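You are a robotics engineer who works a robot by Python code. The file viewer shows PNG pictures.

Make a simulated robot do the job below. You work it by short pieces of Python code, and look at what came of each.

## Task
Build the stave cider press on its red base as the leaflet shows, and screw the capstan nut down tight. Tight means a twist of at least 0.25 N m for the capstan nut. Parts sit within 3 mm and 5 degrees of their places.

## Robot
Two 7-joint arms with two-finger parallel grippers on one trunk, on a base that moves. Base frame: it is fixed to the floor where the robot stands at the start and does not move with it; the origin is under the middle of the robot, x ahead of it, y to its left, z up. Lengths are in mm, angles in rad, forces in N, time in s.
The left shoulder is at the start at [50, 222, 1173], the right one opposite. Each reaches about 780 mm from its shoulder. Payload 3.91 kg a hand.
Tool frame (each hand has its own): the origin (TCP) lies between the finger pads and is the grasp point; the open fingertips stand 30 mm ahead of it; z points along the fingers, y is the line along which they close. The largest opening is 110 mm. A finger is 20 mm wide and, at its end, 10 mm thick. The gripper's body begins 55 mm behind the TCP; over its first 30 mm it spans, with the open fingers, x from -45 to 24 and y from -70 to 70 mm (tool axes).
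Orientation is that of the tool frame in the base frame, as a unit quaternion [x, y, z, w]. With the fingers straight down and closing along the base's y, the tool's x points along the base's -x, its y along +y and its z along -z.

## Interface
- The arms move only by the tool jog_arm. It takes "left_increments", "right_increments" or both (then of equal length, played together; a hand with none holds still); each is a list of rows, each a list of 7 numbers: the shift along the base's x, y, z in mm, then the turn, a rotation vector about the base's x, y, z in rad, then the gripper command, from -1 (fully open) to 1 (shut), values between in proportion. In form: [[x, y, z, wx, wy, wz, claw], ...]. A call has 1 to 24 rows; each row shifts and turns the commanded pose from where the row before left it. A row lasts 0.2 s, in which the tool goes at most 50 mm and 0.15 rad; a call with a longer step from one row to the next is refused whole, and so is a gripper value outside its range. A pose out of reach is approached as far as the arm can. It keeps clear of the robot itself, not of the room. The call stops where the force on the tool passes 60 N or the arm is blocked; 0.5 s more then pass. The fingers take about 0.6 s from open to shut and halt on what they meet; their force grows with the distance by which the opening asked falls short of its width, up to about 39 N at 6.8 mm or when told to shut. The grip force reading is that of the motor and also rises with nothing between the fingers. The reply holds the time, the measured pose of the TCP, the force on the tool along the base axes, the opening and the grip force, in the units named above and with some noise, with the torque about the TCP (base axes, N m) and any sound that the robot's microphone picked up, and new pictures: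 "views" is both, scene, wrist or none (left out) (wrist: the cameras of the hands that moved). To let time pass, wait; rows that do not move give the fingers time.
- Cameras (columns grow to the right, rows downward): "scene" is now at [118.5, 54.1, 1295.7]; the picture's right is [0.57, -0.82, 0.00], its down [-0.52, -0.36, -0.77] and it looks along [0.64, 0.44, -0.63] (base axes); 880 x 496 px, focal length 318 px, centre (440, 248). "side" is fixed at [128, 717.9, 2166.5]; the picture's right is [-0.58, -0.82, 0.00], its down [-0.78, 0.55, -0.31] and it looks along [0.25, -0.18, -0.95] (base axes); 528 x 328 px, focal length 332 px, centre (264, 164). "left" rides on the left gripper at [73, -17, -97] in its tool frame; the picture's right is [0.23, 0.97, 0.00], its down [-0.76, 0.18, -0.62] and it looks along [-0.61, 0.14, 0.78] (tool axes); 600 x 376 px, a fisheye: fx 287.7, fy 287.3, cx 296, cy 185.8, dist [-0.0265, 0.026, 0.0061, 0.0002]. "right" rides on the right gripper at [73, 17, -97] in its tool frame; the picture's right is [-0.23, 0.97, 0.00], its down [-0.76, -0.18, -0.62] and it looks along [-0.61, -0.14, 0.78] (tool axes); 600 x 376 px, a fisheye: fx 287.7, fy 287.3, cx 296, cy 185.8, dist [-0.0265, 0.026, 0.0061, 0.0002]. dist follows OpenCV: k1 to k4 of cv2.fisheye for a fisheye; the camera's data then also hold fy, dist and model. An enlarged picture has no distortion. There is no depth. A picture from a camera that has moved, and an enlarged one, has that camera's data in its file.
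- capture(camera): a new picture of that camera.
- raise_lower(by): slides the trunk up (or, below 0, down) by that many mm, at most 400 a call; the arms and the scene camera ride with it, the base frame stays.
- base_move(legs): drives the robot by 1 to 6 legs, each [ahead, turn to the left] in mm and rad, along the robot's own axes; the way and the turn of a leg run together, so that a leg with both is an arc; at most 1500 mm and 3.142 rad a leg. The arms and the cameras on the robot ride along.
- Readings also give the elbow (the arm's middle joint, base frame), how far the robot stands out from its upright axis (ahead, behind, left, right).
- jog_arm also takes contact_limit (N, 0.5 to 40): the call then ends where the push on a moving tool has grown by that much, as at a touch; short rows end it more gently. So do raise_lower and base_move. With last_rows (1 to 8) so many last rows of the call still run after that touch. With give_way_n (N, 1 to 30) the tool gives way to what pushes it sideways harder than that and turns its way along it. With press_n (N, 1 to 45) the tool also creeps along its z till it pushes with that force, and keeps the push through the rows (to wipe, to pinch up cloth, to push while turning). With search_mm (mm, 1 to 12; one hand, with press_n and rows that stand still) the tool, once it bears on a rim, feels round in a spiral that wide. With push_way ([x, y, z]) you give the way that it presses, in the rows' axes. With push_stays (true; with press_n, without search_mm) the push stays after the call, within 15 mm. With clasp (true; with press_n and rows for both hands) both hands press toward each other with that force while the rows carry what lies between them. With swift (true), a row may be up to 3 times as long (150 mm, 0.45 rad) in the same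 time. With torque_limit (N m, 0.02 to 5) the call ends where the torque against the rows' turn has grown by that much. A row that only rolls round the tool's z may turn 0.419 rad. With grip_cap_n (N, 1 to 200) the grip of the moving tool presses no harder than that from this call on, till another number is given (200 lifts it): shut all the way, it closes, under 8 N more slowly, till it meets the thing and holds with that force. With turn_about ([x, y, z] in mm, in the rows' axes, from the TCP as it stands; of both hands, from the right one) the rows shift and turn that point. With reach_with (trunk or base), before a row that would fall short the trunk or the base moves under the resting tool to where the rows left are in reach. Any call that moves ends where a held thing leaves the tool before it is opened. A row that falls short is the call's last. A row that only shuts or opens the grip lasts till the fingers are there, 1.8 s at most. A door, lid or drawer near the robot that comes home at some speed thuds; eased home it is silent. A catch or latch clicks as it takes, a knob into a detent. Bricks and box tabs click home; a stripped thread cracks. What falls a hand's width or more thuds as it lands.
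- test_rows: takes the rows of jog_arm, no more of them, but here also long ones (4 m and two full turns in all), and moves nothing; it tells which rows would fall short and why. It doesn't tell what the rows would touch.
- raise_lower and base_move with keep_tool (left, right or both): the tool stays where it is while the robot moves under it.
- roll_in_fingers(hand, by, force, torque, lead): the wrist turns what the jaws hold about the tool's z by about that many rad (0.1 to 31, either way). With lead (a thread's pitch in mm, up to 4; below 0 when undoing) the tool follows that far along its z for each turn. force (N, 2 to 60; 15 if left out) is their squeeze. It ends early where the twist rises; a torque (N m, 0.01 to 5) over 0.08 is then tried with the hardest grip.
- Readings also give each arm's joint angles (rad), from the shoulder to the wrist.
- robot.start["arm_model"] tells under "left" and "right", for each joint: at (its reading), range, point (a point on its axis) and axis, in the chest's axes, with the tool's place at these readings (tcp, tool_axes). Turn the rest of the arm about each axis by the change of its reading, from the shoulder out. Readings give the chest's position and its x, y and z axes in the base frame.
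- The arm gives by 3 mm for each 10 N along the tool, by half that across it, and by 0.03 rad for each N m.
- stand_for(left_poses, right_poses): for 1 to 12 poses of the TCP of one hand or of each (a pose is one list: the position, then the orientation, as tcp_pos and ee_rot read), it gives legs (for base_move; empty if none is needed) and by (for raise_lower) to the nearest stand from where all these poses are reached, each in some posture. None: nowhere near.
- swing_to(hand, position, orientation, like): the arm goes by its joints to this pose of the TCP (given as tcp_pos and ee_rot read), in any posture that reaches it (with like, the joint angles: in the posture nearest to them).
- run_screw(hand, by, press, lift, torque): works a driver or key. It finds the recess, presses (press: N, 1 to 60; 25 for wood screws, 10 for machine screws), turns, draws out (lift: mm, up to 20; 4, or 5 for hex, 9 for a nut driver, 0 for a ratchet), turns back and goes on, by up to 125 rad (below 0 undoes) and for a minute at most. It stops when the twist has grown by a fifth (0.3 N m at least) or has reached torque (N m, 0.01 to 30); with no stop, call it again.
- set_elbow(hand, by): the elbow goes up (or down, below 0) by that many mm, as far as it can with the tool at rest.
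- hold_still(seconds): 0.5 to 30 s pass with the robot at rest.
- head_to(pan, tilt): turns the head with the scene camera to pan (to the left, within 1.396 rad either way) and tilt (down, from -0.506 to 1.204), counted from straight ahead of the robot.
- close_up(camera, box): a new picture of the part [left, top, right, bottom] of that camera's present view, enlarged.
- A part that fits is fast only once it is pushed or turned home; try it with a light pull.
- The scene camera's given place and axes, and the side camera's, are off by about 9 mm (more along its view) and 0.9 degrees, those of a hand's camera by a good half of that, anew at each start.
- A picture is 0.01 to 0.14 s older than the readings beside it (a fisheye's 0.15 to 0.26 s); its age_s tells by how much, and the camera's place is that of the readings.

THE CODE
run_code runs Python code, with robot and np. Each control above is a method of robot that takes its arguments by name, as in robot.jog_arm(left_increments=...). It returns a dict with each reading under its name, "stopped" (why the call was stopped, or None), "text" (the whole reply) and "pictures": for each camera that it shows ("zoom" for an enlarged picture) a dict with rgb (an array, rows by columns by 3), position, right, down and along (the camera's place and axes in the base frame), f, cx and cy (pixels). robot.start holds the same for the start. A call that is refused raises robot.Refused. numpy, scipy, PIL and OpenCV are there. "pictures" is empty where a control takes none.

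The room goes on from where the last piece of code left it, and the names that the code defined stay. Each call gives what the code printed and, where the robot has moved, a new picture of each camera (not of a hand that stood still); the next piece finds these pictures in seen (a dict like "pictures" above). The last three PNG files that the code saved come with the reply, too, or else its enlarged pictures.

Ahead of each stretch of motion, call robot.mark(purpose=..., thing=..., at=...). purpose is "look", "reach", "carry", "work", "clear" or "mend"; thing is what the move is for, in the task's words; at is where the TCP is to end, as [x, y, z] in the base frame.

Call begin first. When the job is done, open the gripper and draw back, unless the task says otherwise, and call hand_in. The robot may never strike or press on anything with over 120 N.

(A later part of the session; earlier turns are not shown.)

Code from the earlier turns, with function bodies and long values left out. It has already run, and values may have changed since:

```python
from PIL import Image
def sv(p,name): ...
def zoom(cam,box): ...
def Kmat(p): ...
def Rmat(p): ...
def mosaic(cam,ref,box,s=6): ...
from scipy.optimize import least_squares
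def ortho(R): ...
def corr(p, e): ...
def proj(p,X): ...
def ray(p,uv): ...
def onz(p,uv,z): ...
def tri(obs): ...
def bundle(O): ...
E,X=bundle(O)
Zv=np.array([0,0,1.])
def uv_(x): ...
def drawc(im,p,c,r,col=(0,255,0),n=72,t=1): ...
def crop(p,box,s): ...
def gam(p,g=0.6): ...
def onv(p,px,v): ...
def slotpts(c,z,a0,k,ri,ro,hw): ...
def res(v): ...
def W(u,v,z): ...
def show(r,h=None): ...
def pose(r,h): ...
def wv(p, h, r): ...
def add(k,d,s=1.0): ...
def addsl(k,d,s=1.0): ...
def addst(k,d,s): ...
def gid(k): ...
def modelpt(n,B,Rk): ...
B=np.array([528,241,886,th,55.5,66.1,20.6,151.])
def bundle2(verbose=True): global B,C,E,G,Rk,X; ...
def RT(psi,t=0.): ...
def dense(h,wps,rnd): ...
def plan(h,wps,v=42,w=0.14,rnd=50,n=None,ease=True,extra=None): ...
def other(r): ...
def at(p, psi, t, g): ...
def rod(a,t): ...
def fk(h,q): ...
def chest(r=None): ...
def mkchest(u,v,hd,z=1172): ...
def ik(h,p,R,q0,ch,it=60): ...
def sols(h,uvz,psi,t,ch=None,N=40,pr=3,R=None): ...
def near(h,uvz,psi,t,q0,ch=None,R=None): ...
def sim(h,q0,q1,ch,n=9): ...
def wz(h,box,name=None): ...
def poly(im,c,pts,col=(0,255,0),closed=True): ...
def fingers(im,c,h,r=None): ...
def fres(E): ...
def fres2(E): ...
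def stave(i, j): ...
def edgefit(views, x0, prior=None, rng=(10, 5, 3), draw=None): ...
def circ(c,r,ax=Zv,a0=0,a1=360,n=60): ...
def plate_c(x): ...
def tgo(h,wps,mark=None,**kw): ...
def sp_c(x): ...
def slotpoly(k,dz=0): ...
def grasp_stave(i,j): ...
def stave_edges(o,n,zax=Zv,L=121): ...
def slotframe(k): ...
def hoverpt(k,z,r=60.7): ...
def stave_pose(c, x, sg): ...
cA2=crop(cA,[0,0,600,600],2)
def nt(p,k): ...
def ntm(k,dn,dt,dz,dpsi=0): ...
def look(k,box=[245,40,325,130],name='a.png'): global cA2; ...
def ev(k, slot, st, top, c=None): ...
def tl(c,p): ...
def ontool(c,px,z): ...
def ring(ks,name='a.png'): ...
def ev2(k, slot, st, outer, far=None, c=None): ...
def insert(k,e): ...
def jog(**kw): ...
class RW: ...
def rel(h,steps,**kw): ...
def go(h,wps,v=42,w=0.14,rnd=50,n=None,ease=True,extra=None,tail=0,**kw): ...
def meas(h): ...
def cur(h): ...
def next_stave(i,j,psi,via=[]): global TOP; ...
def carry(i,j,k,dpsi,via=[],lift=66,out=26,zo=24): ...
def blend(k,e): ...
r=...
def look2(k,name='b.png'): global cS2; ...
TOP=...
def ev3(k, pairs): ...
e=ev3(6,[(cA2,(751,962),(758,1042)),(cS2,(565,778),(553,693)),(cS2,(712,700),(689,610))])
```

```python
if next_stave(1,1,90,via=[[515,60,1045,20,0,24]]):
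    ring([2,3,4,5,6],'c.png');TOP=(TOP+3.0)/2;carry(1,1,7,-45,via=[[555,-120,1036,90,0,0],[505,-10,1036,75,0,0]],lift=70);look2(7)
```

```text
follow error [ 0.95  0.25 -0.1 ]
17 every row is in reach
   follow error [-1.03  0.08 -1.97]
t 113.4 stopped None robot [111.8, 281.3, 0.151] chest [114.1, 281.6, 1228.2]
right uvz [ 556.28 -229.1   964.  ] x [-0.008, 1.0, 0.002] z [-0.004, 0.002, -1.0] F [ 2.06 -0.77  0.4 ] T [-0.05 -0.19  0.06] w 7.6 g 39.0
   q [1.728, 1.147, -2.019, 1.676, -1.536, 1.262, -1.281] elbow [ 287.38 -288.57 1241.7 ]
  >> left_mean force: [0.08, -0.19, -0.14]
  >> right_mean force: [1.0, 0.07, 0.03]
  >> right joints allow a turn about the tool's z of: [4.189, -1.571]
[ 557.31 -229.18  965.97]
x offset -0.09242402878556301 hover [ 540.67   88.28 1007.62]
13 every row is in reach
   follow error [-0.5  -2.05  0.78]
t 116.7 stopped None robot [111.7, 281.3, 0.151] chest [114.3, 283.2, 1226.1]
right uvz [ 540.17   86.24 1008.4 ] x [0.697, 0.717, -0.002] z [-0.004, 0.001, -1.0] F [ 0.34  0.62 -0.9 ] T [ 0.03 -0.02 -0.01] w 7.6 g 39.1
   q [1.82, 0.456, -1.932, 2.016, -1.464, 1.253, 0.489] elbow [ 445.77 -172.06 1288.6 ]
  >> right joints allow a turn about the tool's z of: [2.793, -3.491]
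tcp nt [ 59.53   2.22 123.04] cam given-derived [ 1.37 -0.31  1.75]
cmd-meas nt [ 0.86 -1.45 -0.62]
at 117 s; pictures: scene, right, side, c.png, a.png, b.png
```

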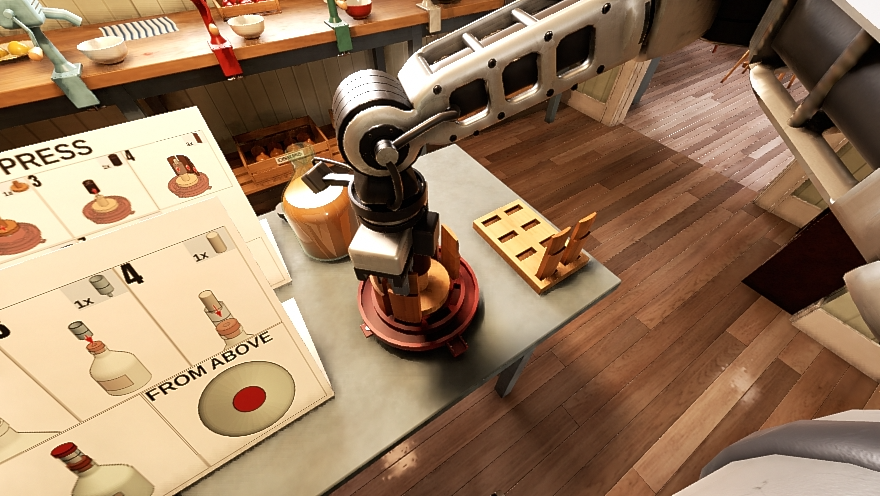

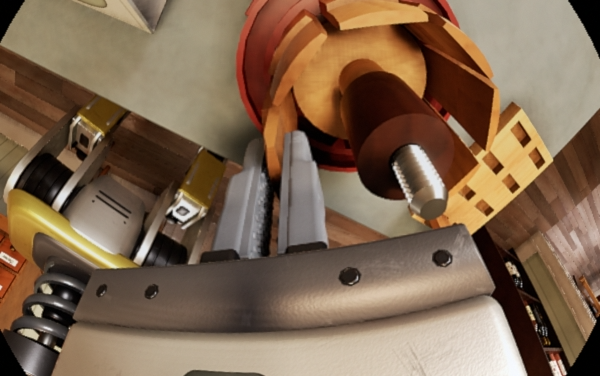

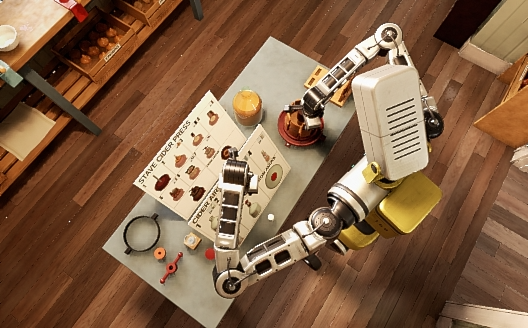

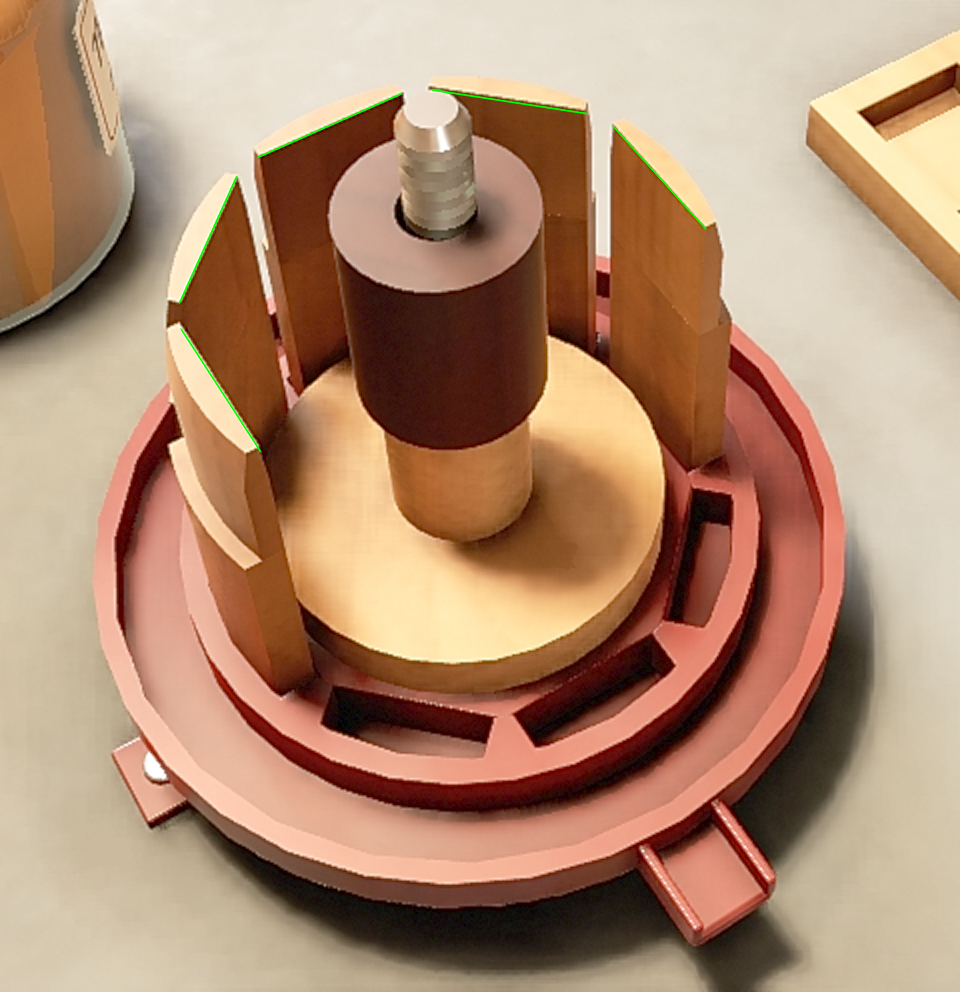

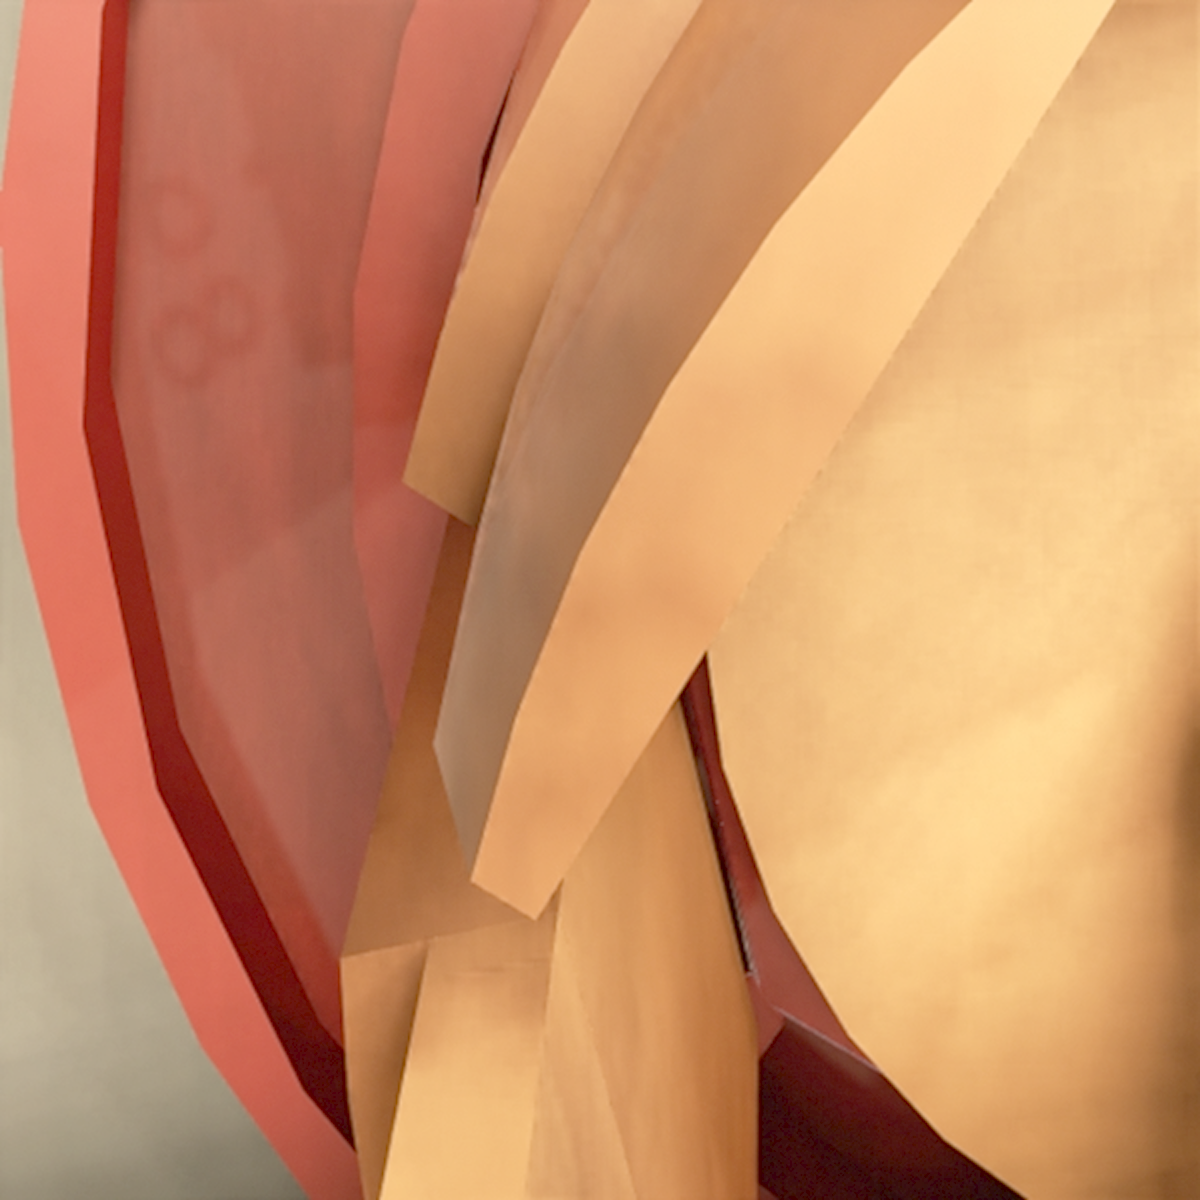

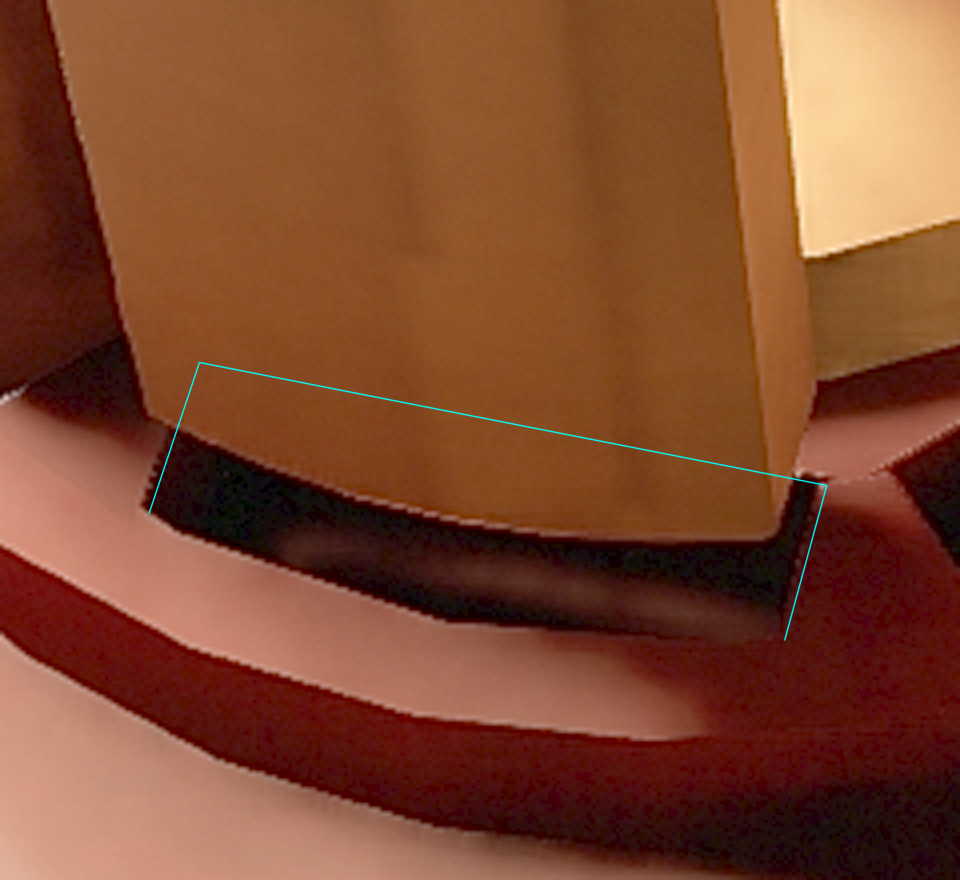

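```python
def ev3(k,pairs):
    n,t=slotframe(k);h0=cA2['tcp'][2]-TOP-109.5-B[2];base=[]
    for c,a,b in pairs:
        s=onz(c,a,B[2]);q=nt(s,k);base.append(s+n*(-.25 if q[0]>60 else .35)-t*np.sign(q[1])*.5)
    def res(D): return np.r_[np.concatenate([(proj(c,s+D[0]*n+D[1]*t+D[2]*Zv)-b)/3 for (c,a,b),s in zip(pairs,base)]),(D[2]-h0)/1.0]
    s=least_squares(res,[0,0,h0]);R=cA2['R'];yaw=np.degrees(np.arcsin(np.cross(R[:,1]*np.sign(R[:,1]@n),n)[2]))
    print('offset',s.x,'h0',round(h0,1),'res px',s.fun[:-1]*3,'yaw',round(yaw,2));return -s.x[0],-s.x[1],s.x[2]-4,yaw*.6
e=ev3(7,[(cA2,(750,971),(756,1028)),(cS2,(143,506),(148,414)),(cS2,(778,634),(776,538)),(cS2,(821,478),(817,388))])
if abs(e[0])<4 and abs(e[1])<4: d=insert(7,e)
```

```text
offset [-1.07  0.47 10.23] h0 11.3 res px [ 3.74  3.06 -1.94 -1.04 -1.04  0.68 -0.72  2.29] yaw -0.21
   follow error [1.28 0.87 0.  ]
t 119.1 stopped stopped in row 9 (right hand): the force on the tool changed by as much as was asked; the commanded pose now lies on the row's line, as far along as the tool got robot [111.7, 281.3, 0.151] chest [114.2, 283.2, 1226.1]
right uvz [541.41  89.83 985.5 ] x [0.697, 0.717, -0.002] z [-0.004, 0.001, -1.0] F [0.39 1.03 0.3 ] T [-0.02 -0.03 -0.03] w 7.6 g 39.1
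   q [1.772, 0.438, -1.963, 2.004, -1.525, 1.218, 0.51] elbow [ 453.28 -169.11 1273.3 ]
  >> right joints allow a turn about the tool's z of: [2.443, -3.491]
  >> stopped in row 9 (right hand): the force on the tool changed by as much as was asked; the commanded pose now lies on the row's line, as far along as the tool got
depth 16.1
tcp nt [ 61.16  -1.21 100.14] cam given-derived [ 0.18 -1.1   0.2 ]
at 119 s; pictures: scene, right, side, a.png
```

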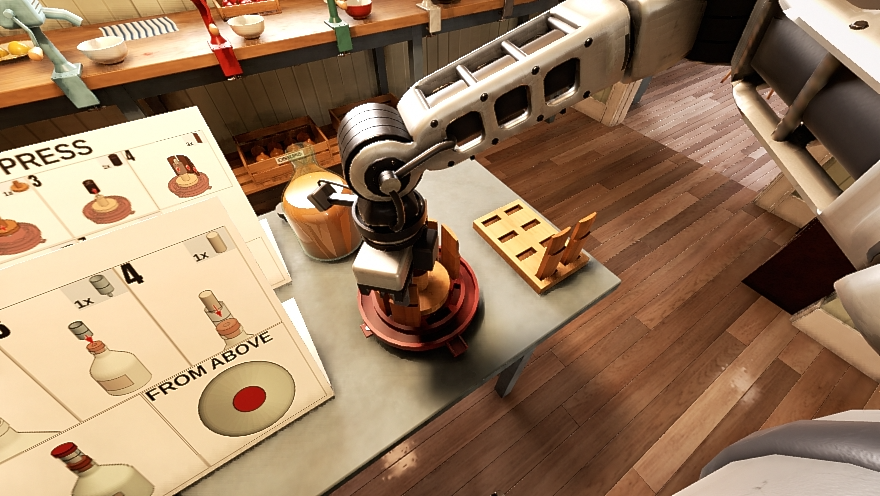

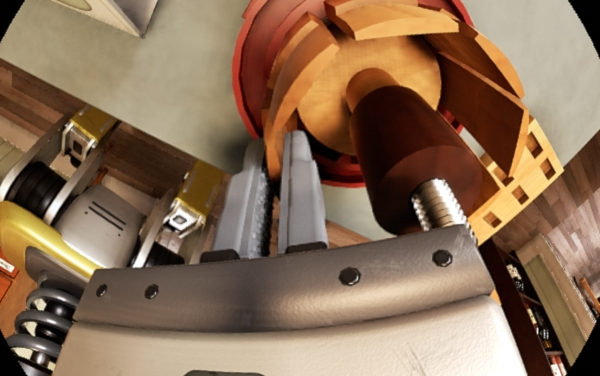

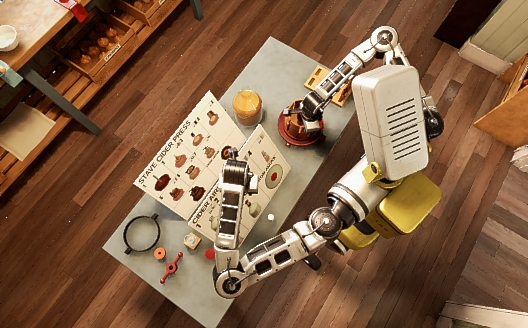

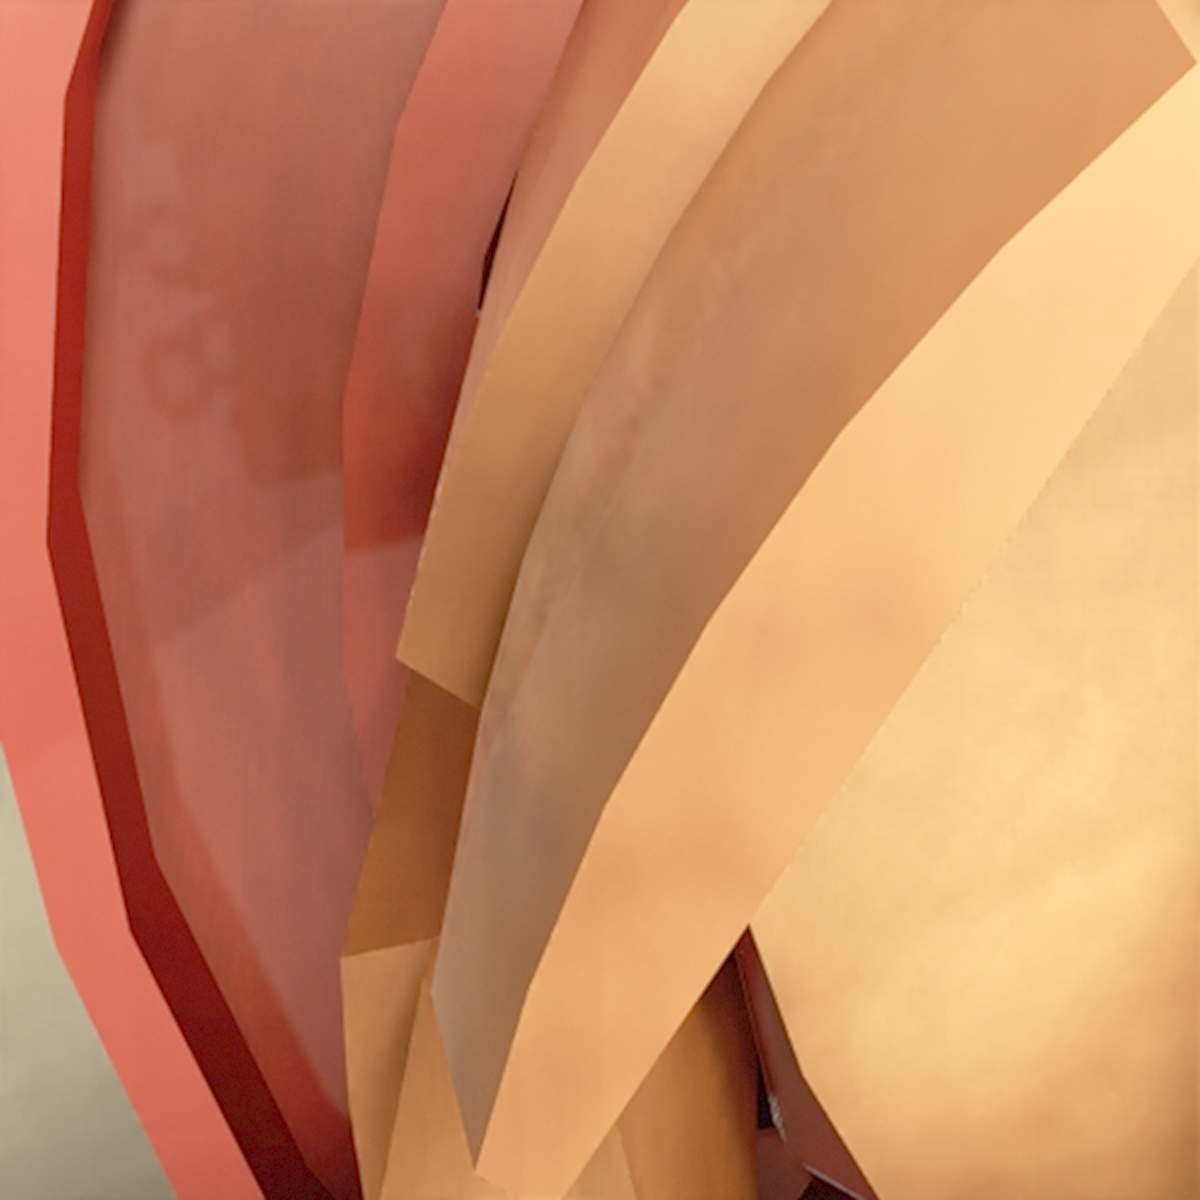

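```python
if next_stave(0,0,90,via=[[510,40,1045,55,0,24]]):
    TOP=(TOP+3.0)/2;carry(0,0,1,45,lift=70);look2(1)
```

```text
follow error [0.89 0.63 0.  ]
13 every row is in reach
   follow error [-2.18 -0.32 -1.47]
t 123.0 stopped None robot [111.7, 281.3, 0.151] chest [113.4, 282.9, 1225.1]
right uvz [ 502.61 -169.99  964.5 ] x [-0.007, 1.0, -0.001] z [0.003, -0.0, -1.0] F [ 0.6  -0.12  0.9 ] T [-0.03 -0.03  0.02] w 7.7 g 38.7
   q [1.806, 1.244, -2.093, 2.021, -1.637, 1.271, -1.021] elbow [ 258.23 -297.93 1242.4 ]
  >> left_mean force: [0.23, 0.02, -0.26]
  >> right_mean force: [-0.32, -0.2, -0.19]
  >> right joints allow a turn about the tool's z of: [4.014, -1.92]
[ 504.79 -169.67  965.97]
x offset 0.3066371824294002 hover [ 542.38    2.31 1007.87]
9 every row is in reach
   follow error [-0.84  1.28  0.93]
t 125.3 stopped None robot [111.7, 281.3, 0.151] chest [113.8, 282.8, 1227.4]
right uvz [ 541.54    3.59 1008.8 ] x [-0.714, 0.7, -0.001] z [-0.002, -0.003, -1.0] F [ 0.37 -0.14 -0.2 ] T [ 0.01  0.02 -0.02] w 7.8 g 39.0
   q [1.805, 0.728, -1.943, 2.058, -1.515, 1.302, -1.286] elbow [ 392.71 -233.23 1273.2 ]
  >> right joints allow a turn about the tool's z of: [4.363, -1.571]
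tcp nt [ 60.27  -0.69 123.44] cam given-derived [ 3.72 -0.12 -0.27]
cmd-meas nt [ 0.26  1.2  -0.74]
at 125 s; pictures: scene, right, side, a.png, b.png
```

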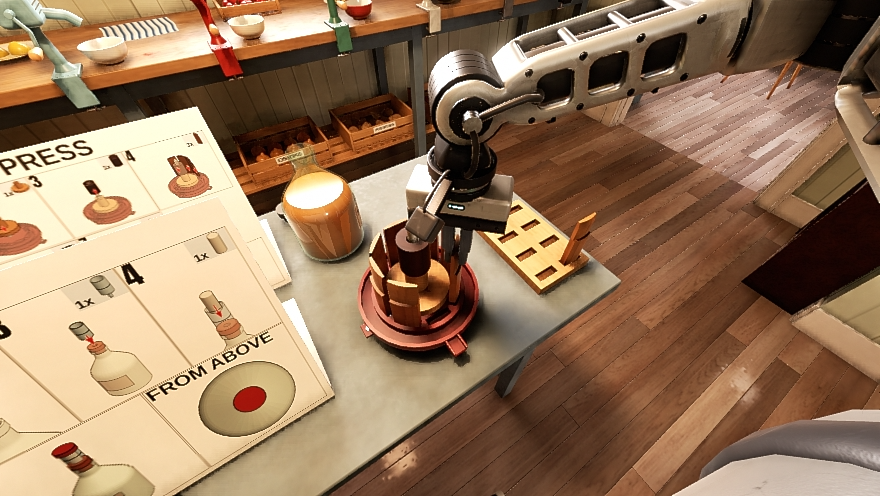

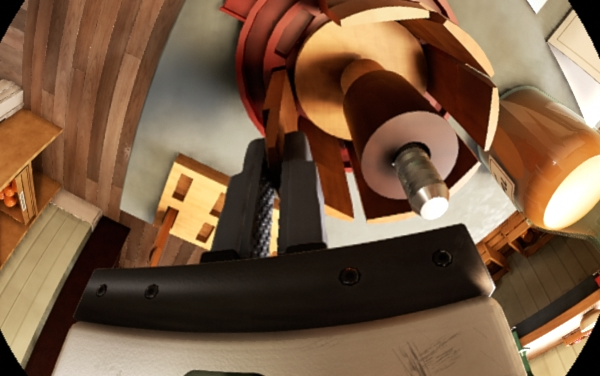

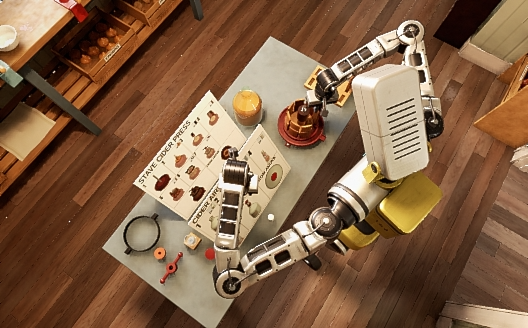

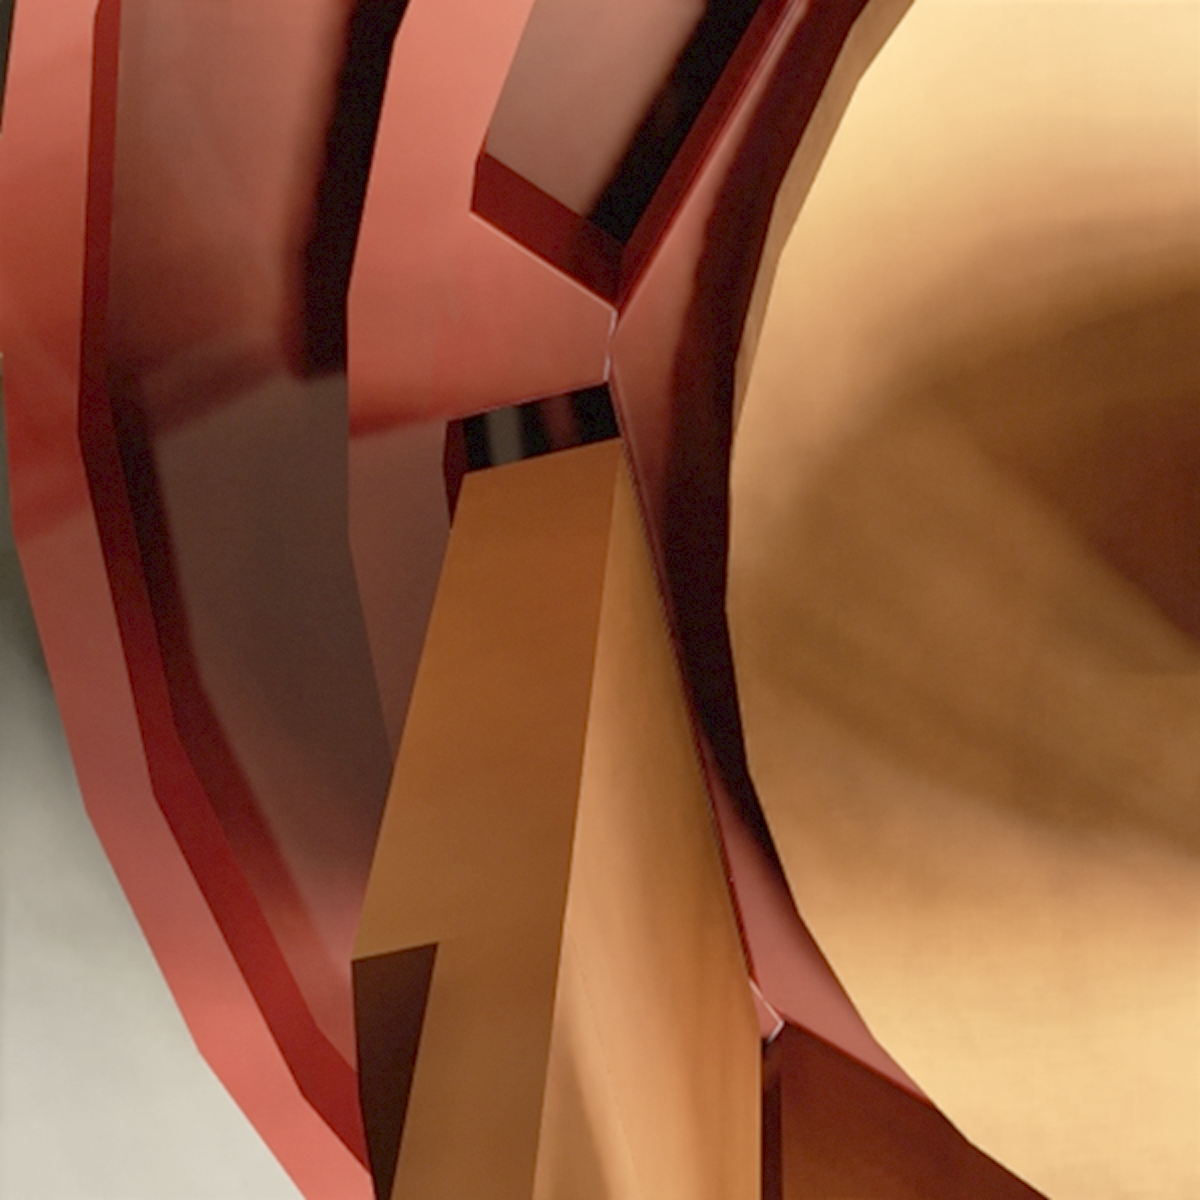

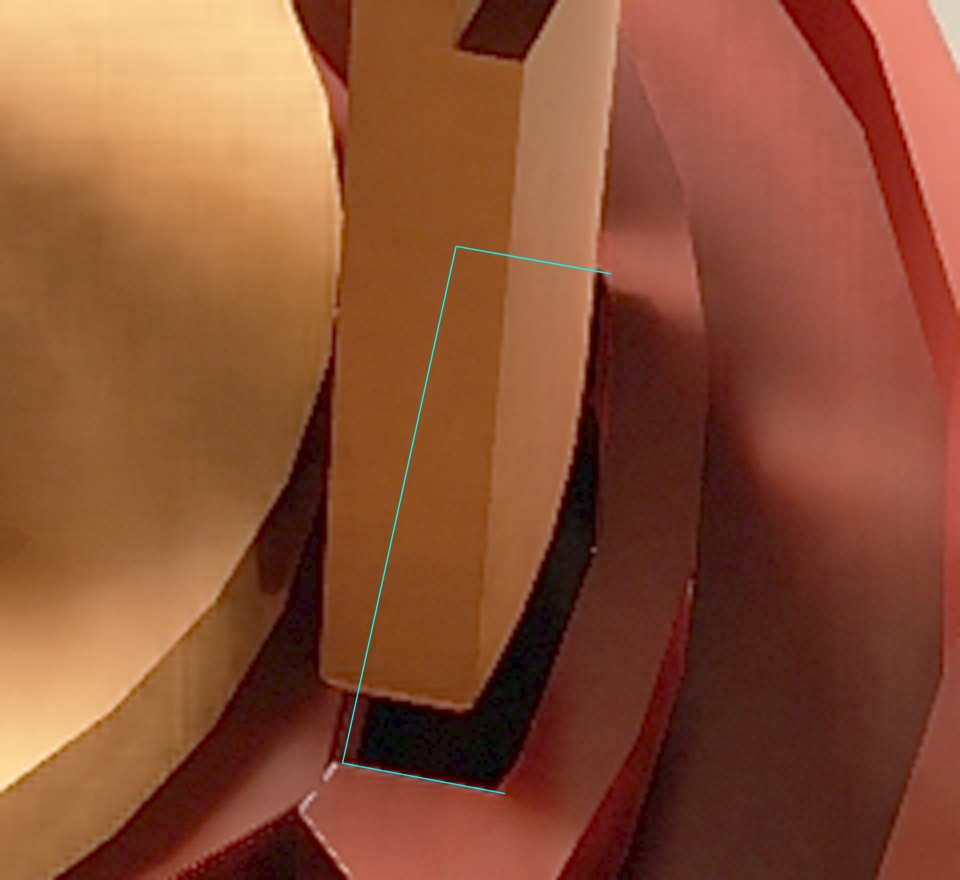

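```python
e=ev3(1,[(cA2,(608,382),(620,436)),(cA2,(448,420),(464,474)),(cS2,(338,761),(320,683)),(cS2,(501,791),(472,710))])
if abs(e[0])<4 and abs(e[1])<4: d=insert(1,e)
if d>13 and next_stave(0,1,90):
    ring([1,2,3,4,5,6,7],'c.png');TOP=(TOP+3.0)/2;carry(0,1,0,0,via=[[490,-60,1036,90.5,0,0]],lift=70,out=32);look2(0)
```

```text
offset [-1.56  0.17  9.12] h0 11.4 res px [ 4.3  -5.77  4.04 -7.05  4.8  -5.9   8.7  -4.45] yaw 0.07
   follow error [ 0.14 -0.19  0.  ]
t 127.4 stopped stopped in row 8 (right hand): the force on the tool changed by as much as was asked; the commanded pose now lies on the row's line, as far along as the tool got robot [111.7, 281.3, 0.151] chest [113.6, 282.8, 1227.3]
right uvz [541.14   1.39 986.7 ] x [-0.714, 0.7, -0.0] z [-0.001, -0.002, -1.0] F [0.55 0.33 0.8 ] T [ 0.01 -0.    0.03] w 8.0 g 39.3
   q [1.759, 0.728, -1.967, 2.056, -1.571, 1.269, -1.278] elbow [ 395.12 -229.65 1259.1 ]
  >> right joints allow a turn about the tool's z of: [4.189, -1.571]
  >> stopped in row 8 (right hand): the force on the tool changed by as much as was asked; the commanded pose now lies on the row's line, as far along as the tool got
depth 15.2
tcp nt [ 62.12   0.57 101.34] cam given-derived [0.24 0.38 0.2 ]
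   follow error [ 0.08 -0.24 -0.1 ]
12 every row is in reach
   follow error [ 0.08 -0.22  0.43]
t 131.3 stopped None robot [111.7, 281.3, 0.151] chest [113.7, 282.8, 1227.1]
right uvz [ 505.46 -229.9   966.4 ] x [-0.008, 1.0, 0.001] z [0.002, 0.001, -1.0] F [ 0.27 -1.28 -0.4 ] T [0.03 0.01 0.  ] w 7.6 g 38.9
   q [1.766, 1.323, -2.033, 1.869, -1.604, 1.297, -1.251] elbow [ 237.12 -300.7  1237.1 ]
  >> left_mean force: [0.05, -0.03, -0.39]
  >> right_mean force: [-0.21, 0.12, -0.22]
  >> right joints allow a turn about the tool's z of: [4.189, -1.745]
[ 505.38 -229.69  965.97]
x offset 0.21621995250342388 hover [ 523.64   44.83 1008.82]
11 every row is in reach
   follow error [-0.15 -0.51  0.58]
t 134.2 stopped None robot [111.7, 281.3, 0.151] chest [113.8, 282.8, 1227.7]
right uvz [ 523.49   44.32 1009.4 ] x [-0.008, 1.0, 0.001] z [0.002, 0.001, -1.0] F [ 0.76  0.04 -0.1 ] T [-0.01 -0.03 -0.01] w 7.6 g 38.8
   q [1.794, 0.63, -1.915, 2.122, -1.524, 1.297, -0.337] elbow [ 416.64 -210.16 1277.4 ]
  >> right joints allow a turn about the tool's z of: [3.316, -2.618]
tcp nt [ 60.75   1.23 124.04] cam given-derived [2.03 1.34 0.65]
cmd-meas nt [-0.12 -0.41 -0.46]
at 134 s; pictures: scene, right, side, c.png, a.png, b.png
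```

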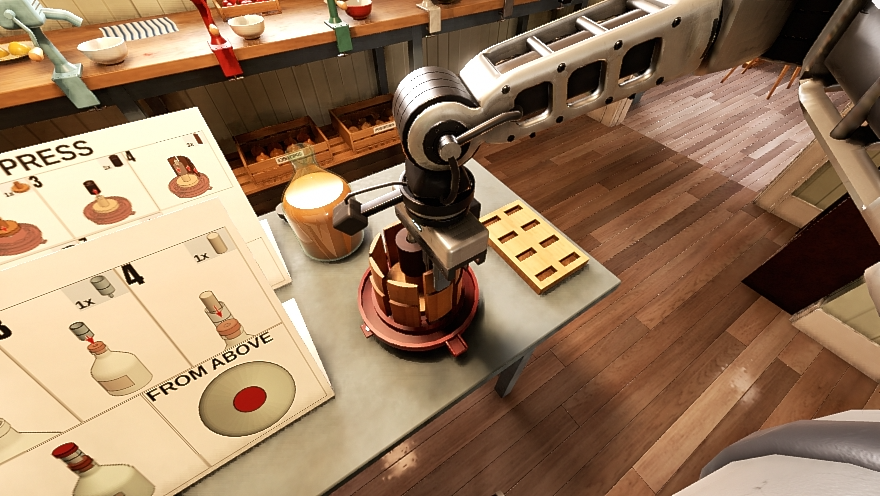

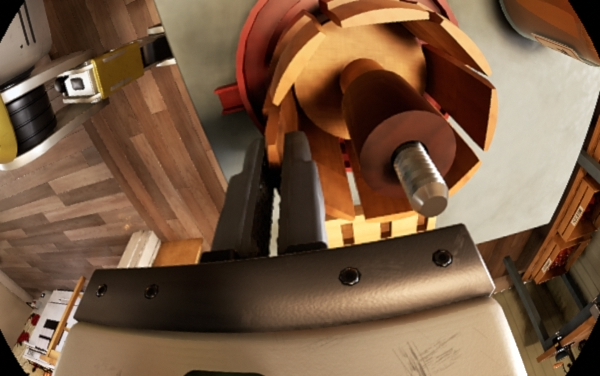

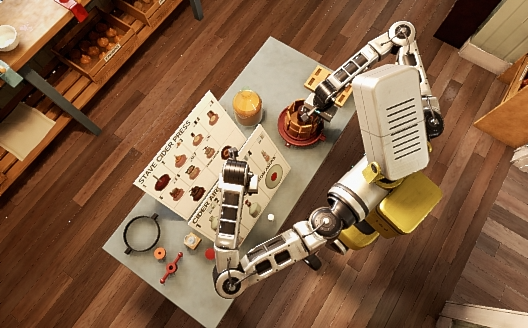

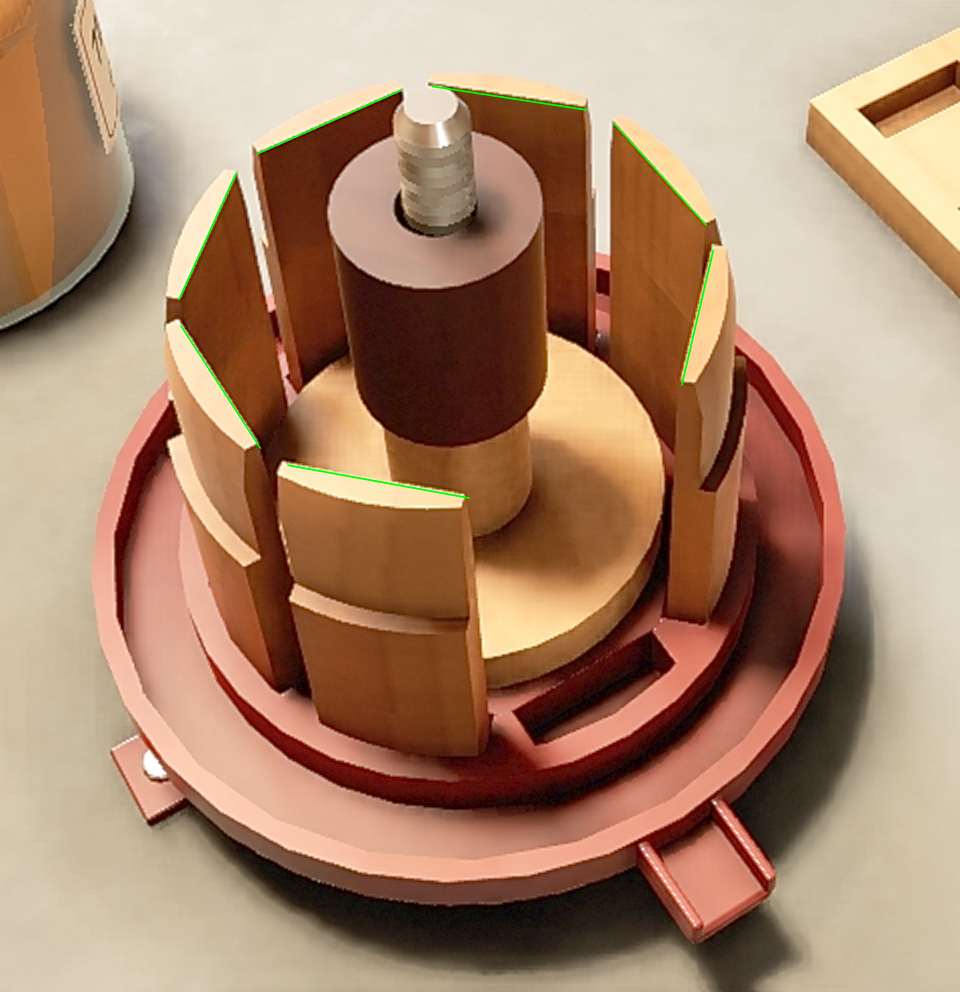

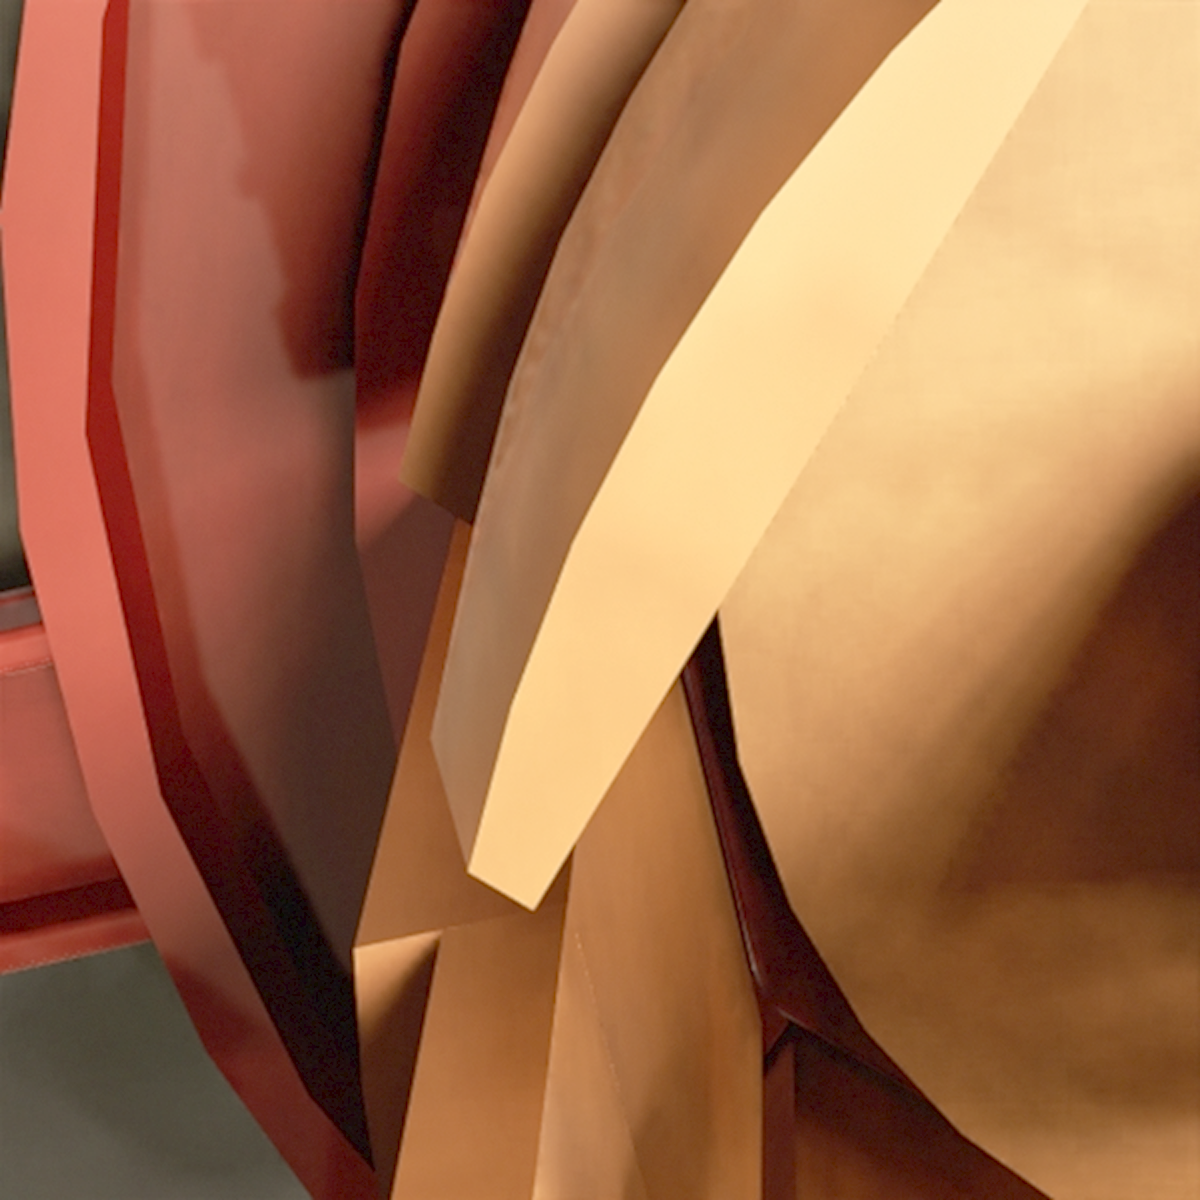

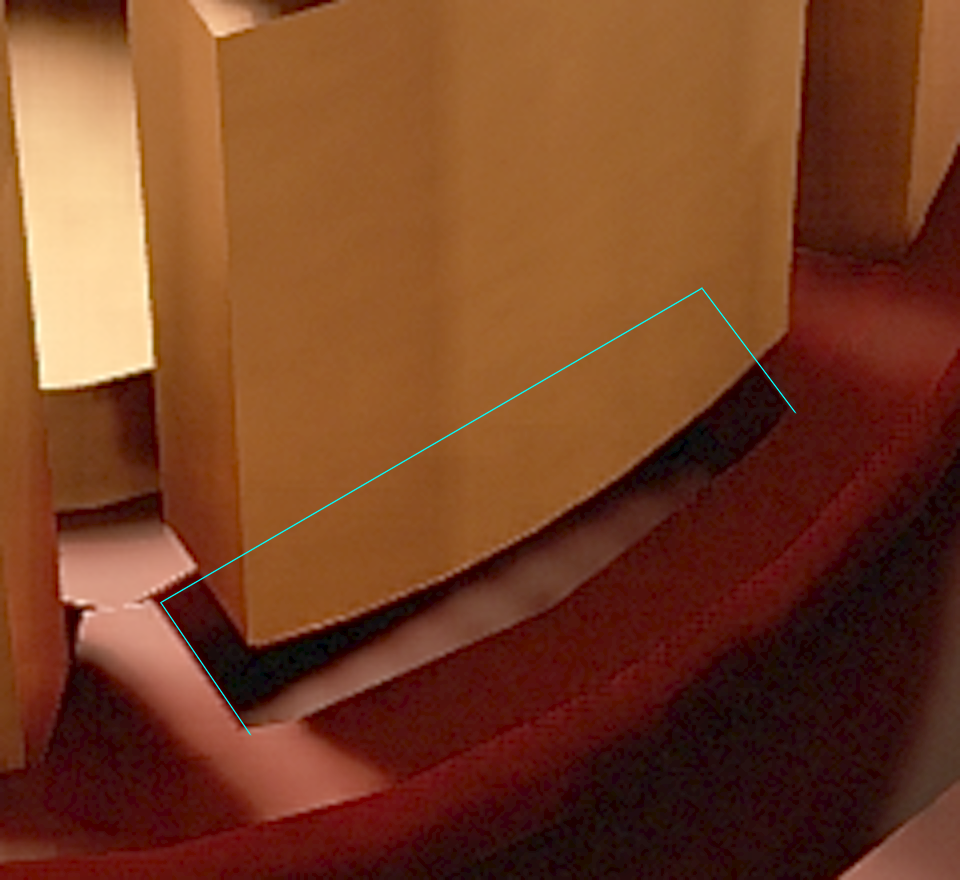

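```python
e=ev3(0,[(cA2,(756,976),(762,1024)),(cS2,(156,599),(162,519)),(cS2,(245,728),(249,645)),(cS2,(790,409),(789,331))])
if abs(e[0])<4 and abs(e[1])<4: d=insert(0,e)
```

```text
offset [-0.67  0.54  8.74] h0 11.1 res px [-1.06  4.08  0.57  2.2  -1.3  -1.53 -2.83 -0.27] yaw 0.12
   follow error [ 0.73 -0.47  0.  ]
t 136.4 stopped stopped in row 9 (right hand): the force on the tool changed by as much as was asked; the commanded pose now lies on the row's line, as far along as the tool got robot [111.7, 281.3, 0.151] chest [113.6, 282.8, 1227.6]
right uvz [523.66  44.79 988.4 ] x [-0.016, 1.0, 0.001] z [0.002, 0.001, -1.0] F [ 0.8   0.13 -0.7 ] T [0.02 0.02 0.  ] w 7.6 g 38.9
   q [1.747, 0.62, -1.941, 2.115, -1.583, 1.269, -0.33] elbow [ 418.84 -211.41 1264.4 ]
  >> right joints allow a turn about the tool's z of: [3.316, -2.618]
  >> stopped in row 9 (right hand): the force on the tool changed by as much as was asked; the commanded pose now lies on the row's line, as far along as the tool got
depth 14.4
tcp nt [ 60.57   0.76 103.04] cam given-derived [1.22 0.46 0.03]
at 136 s; pictures: scene, right, side, a.png
```

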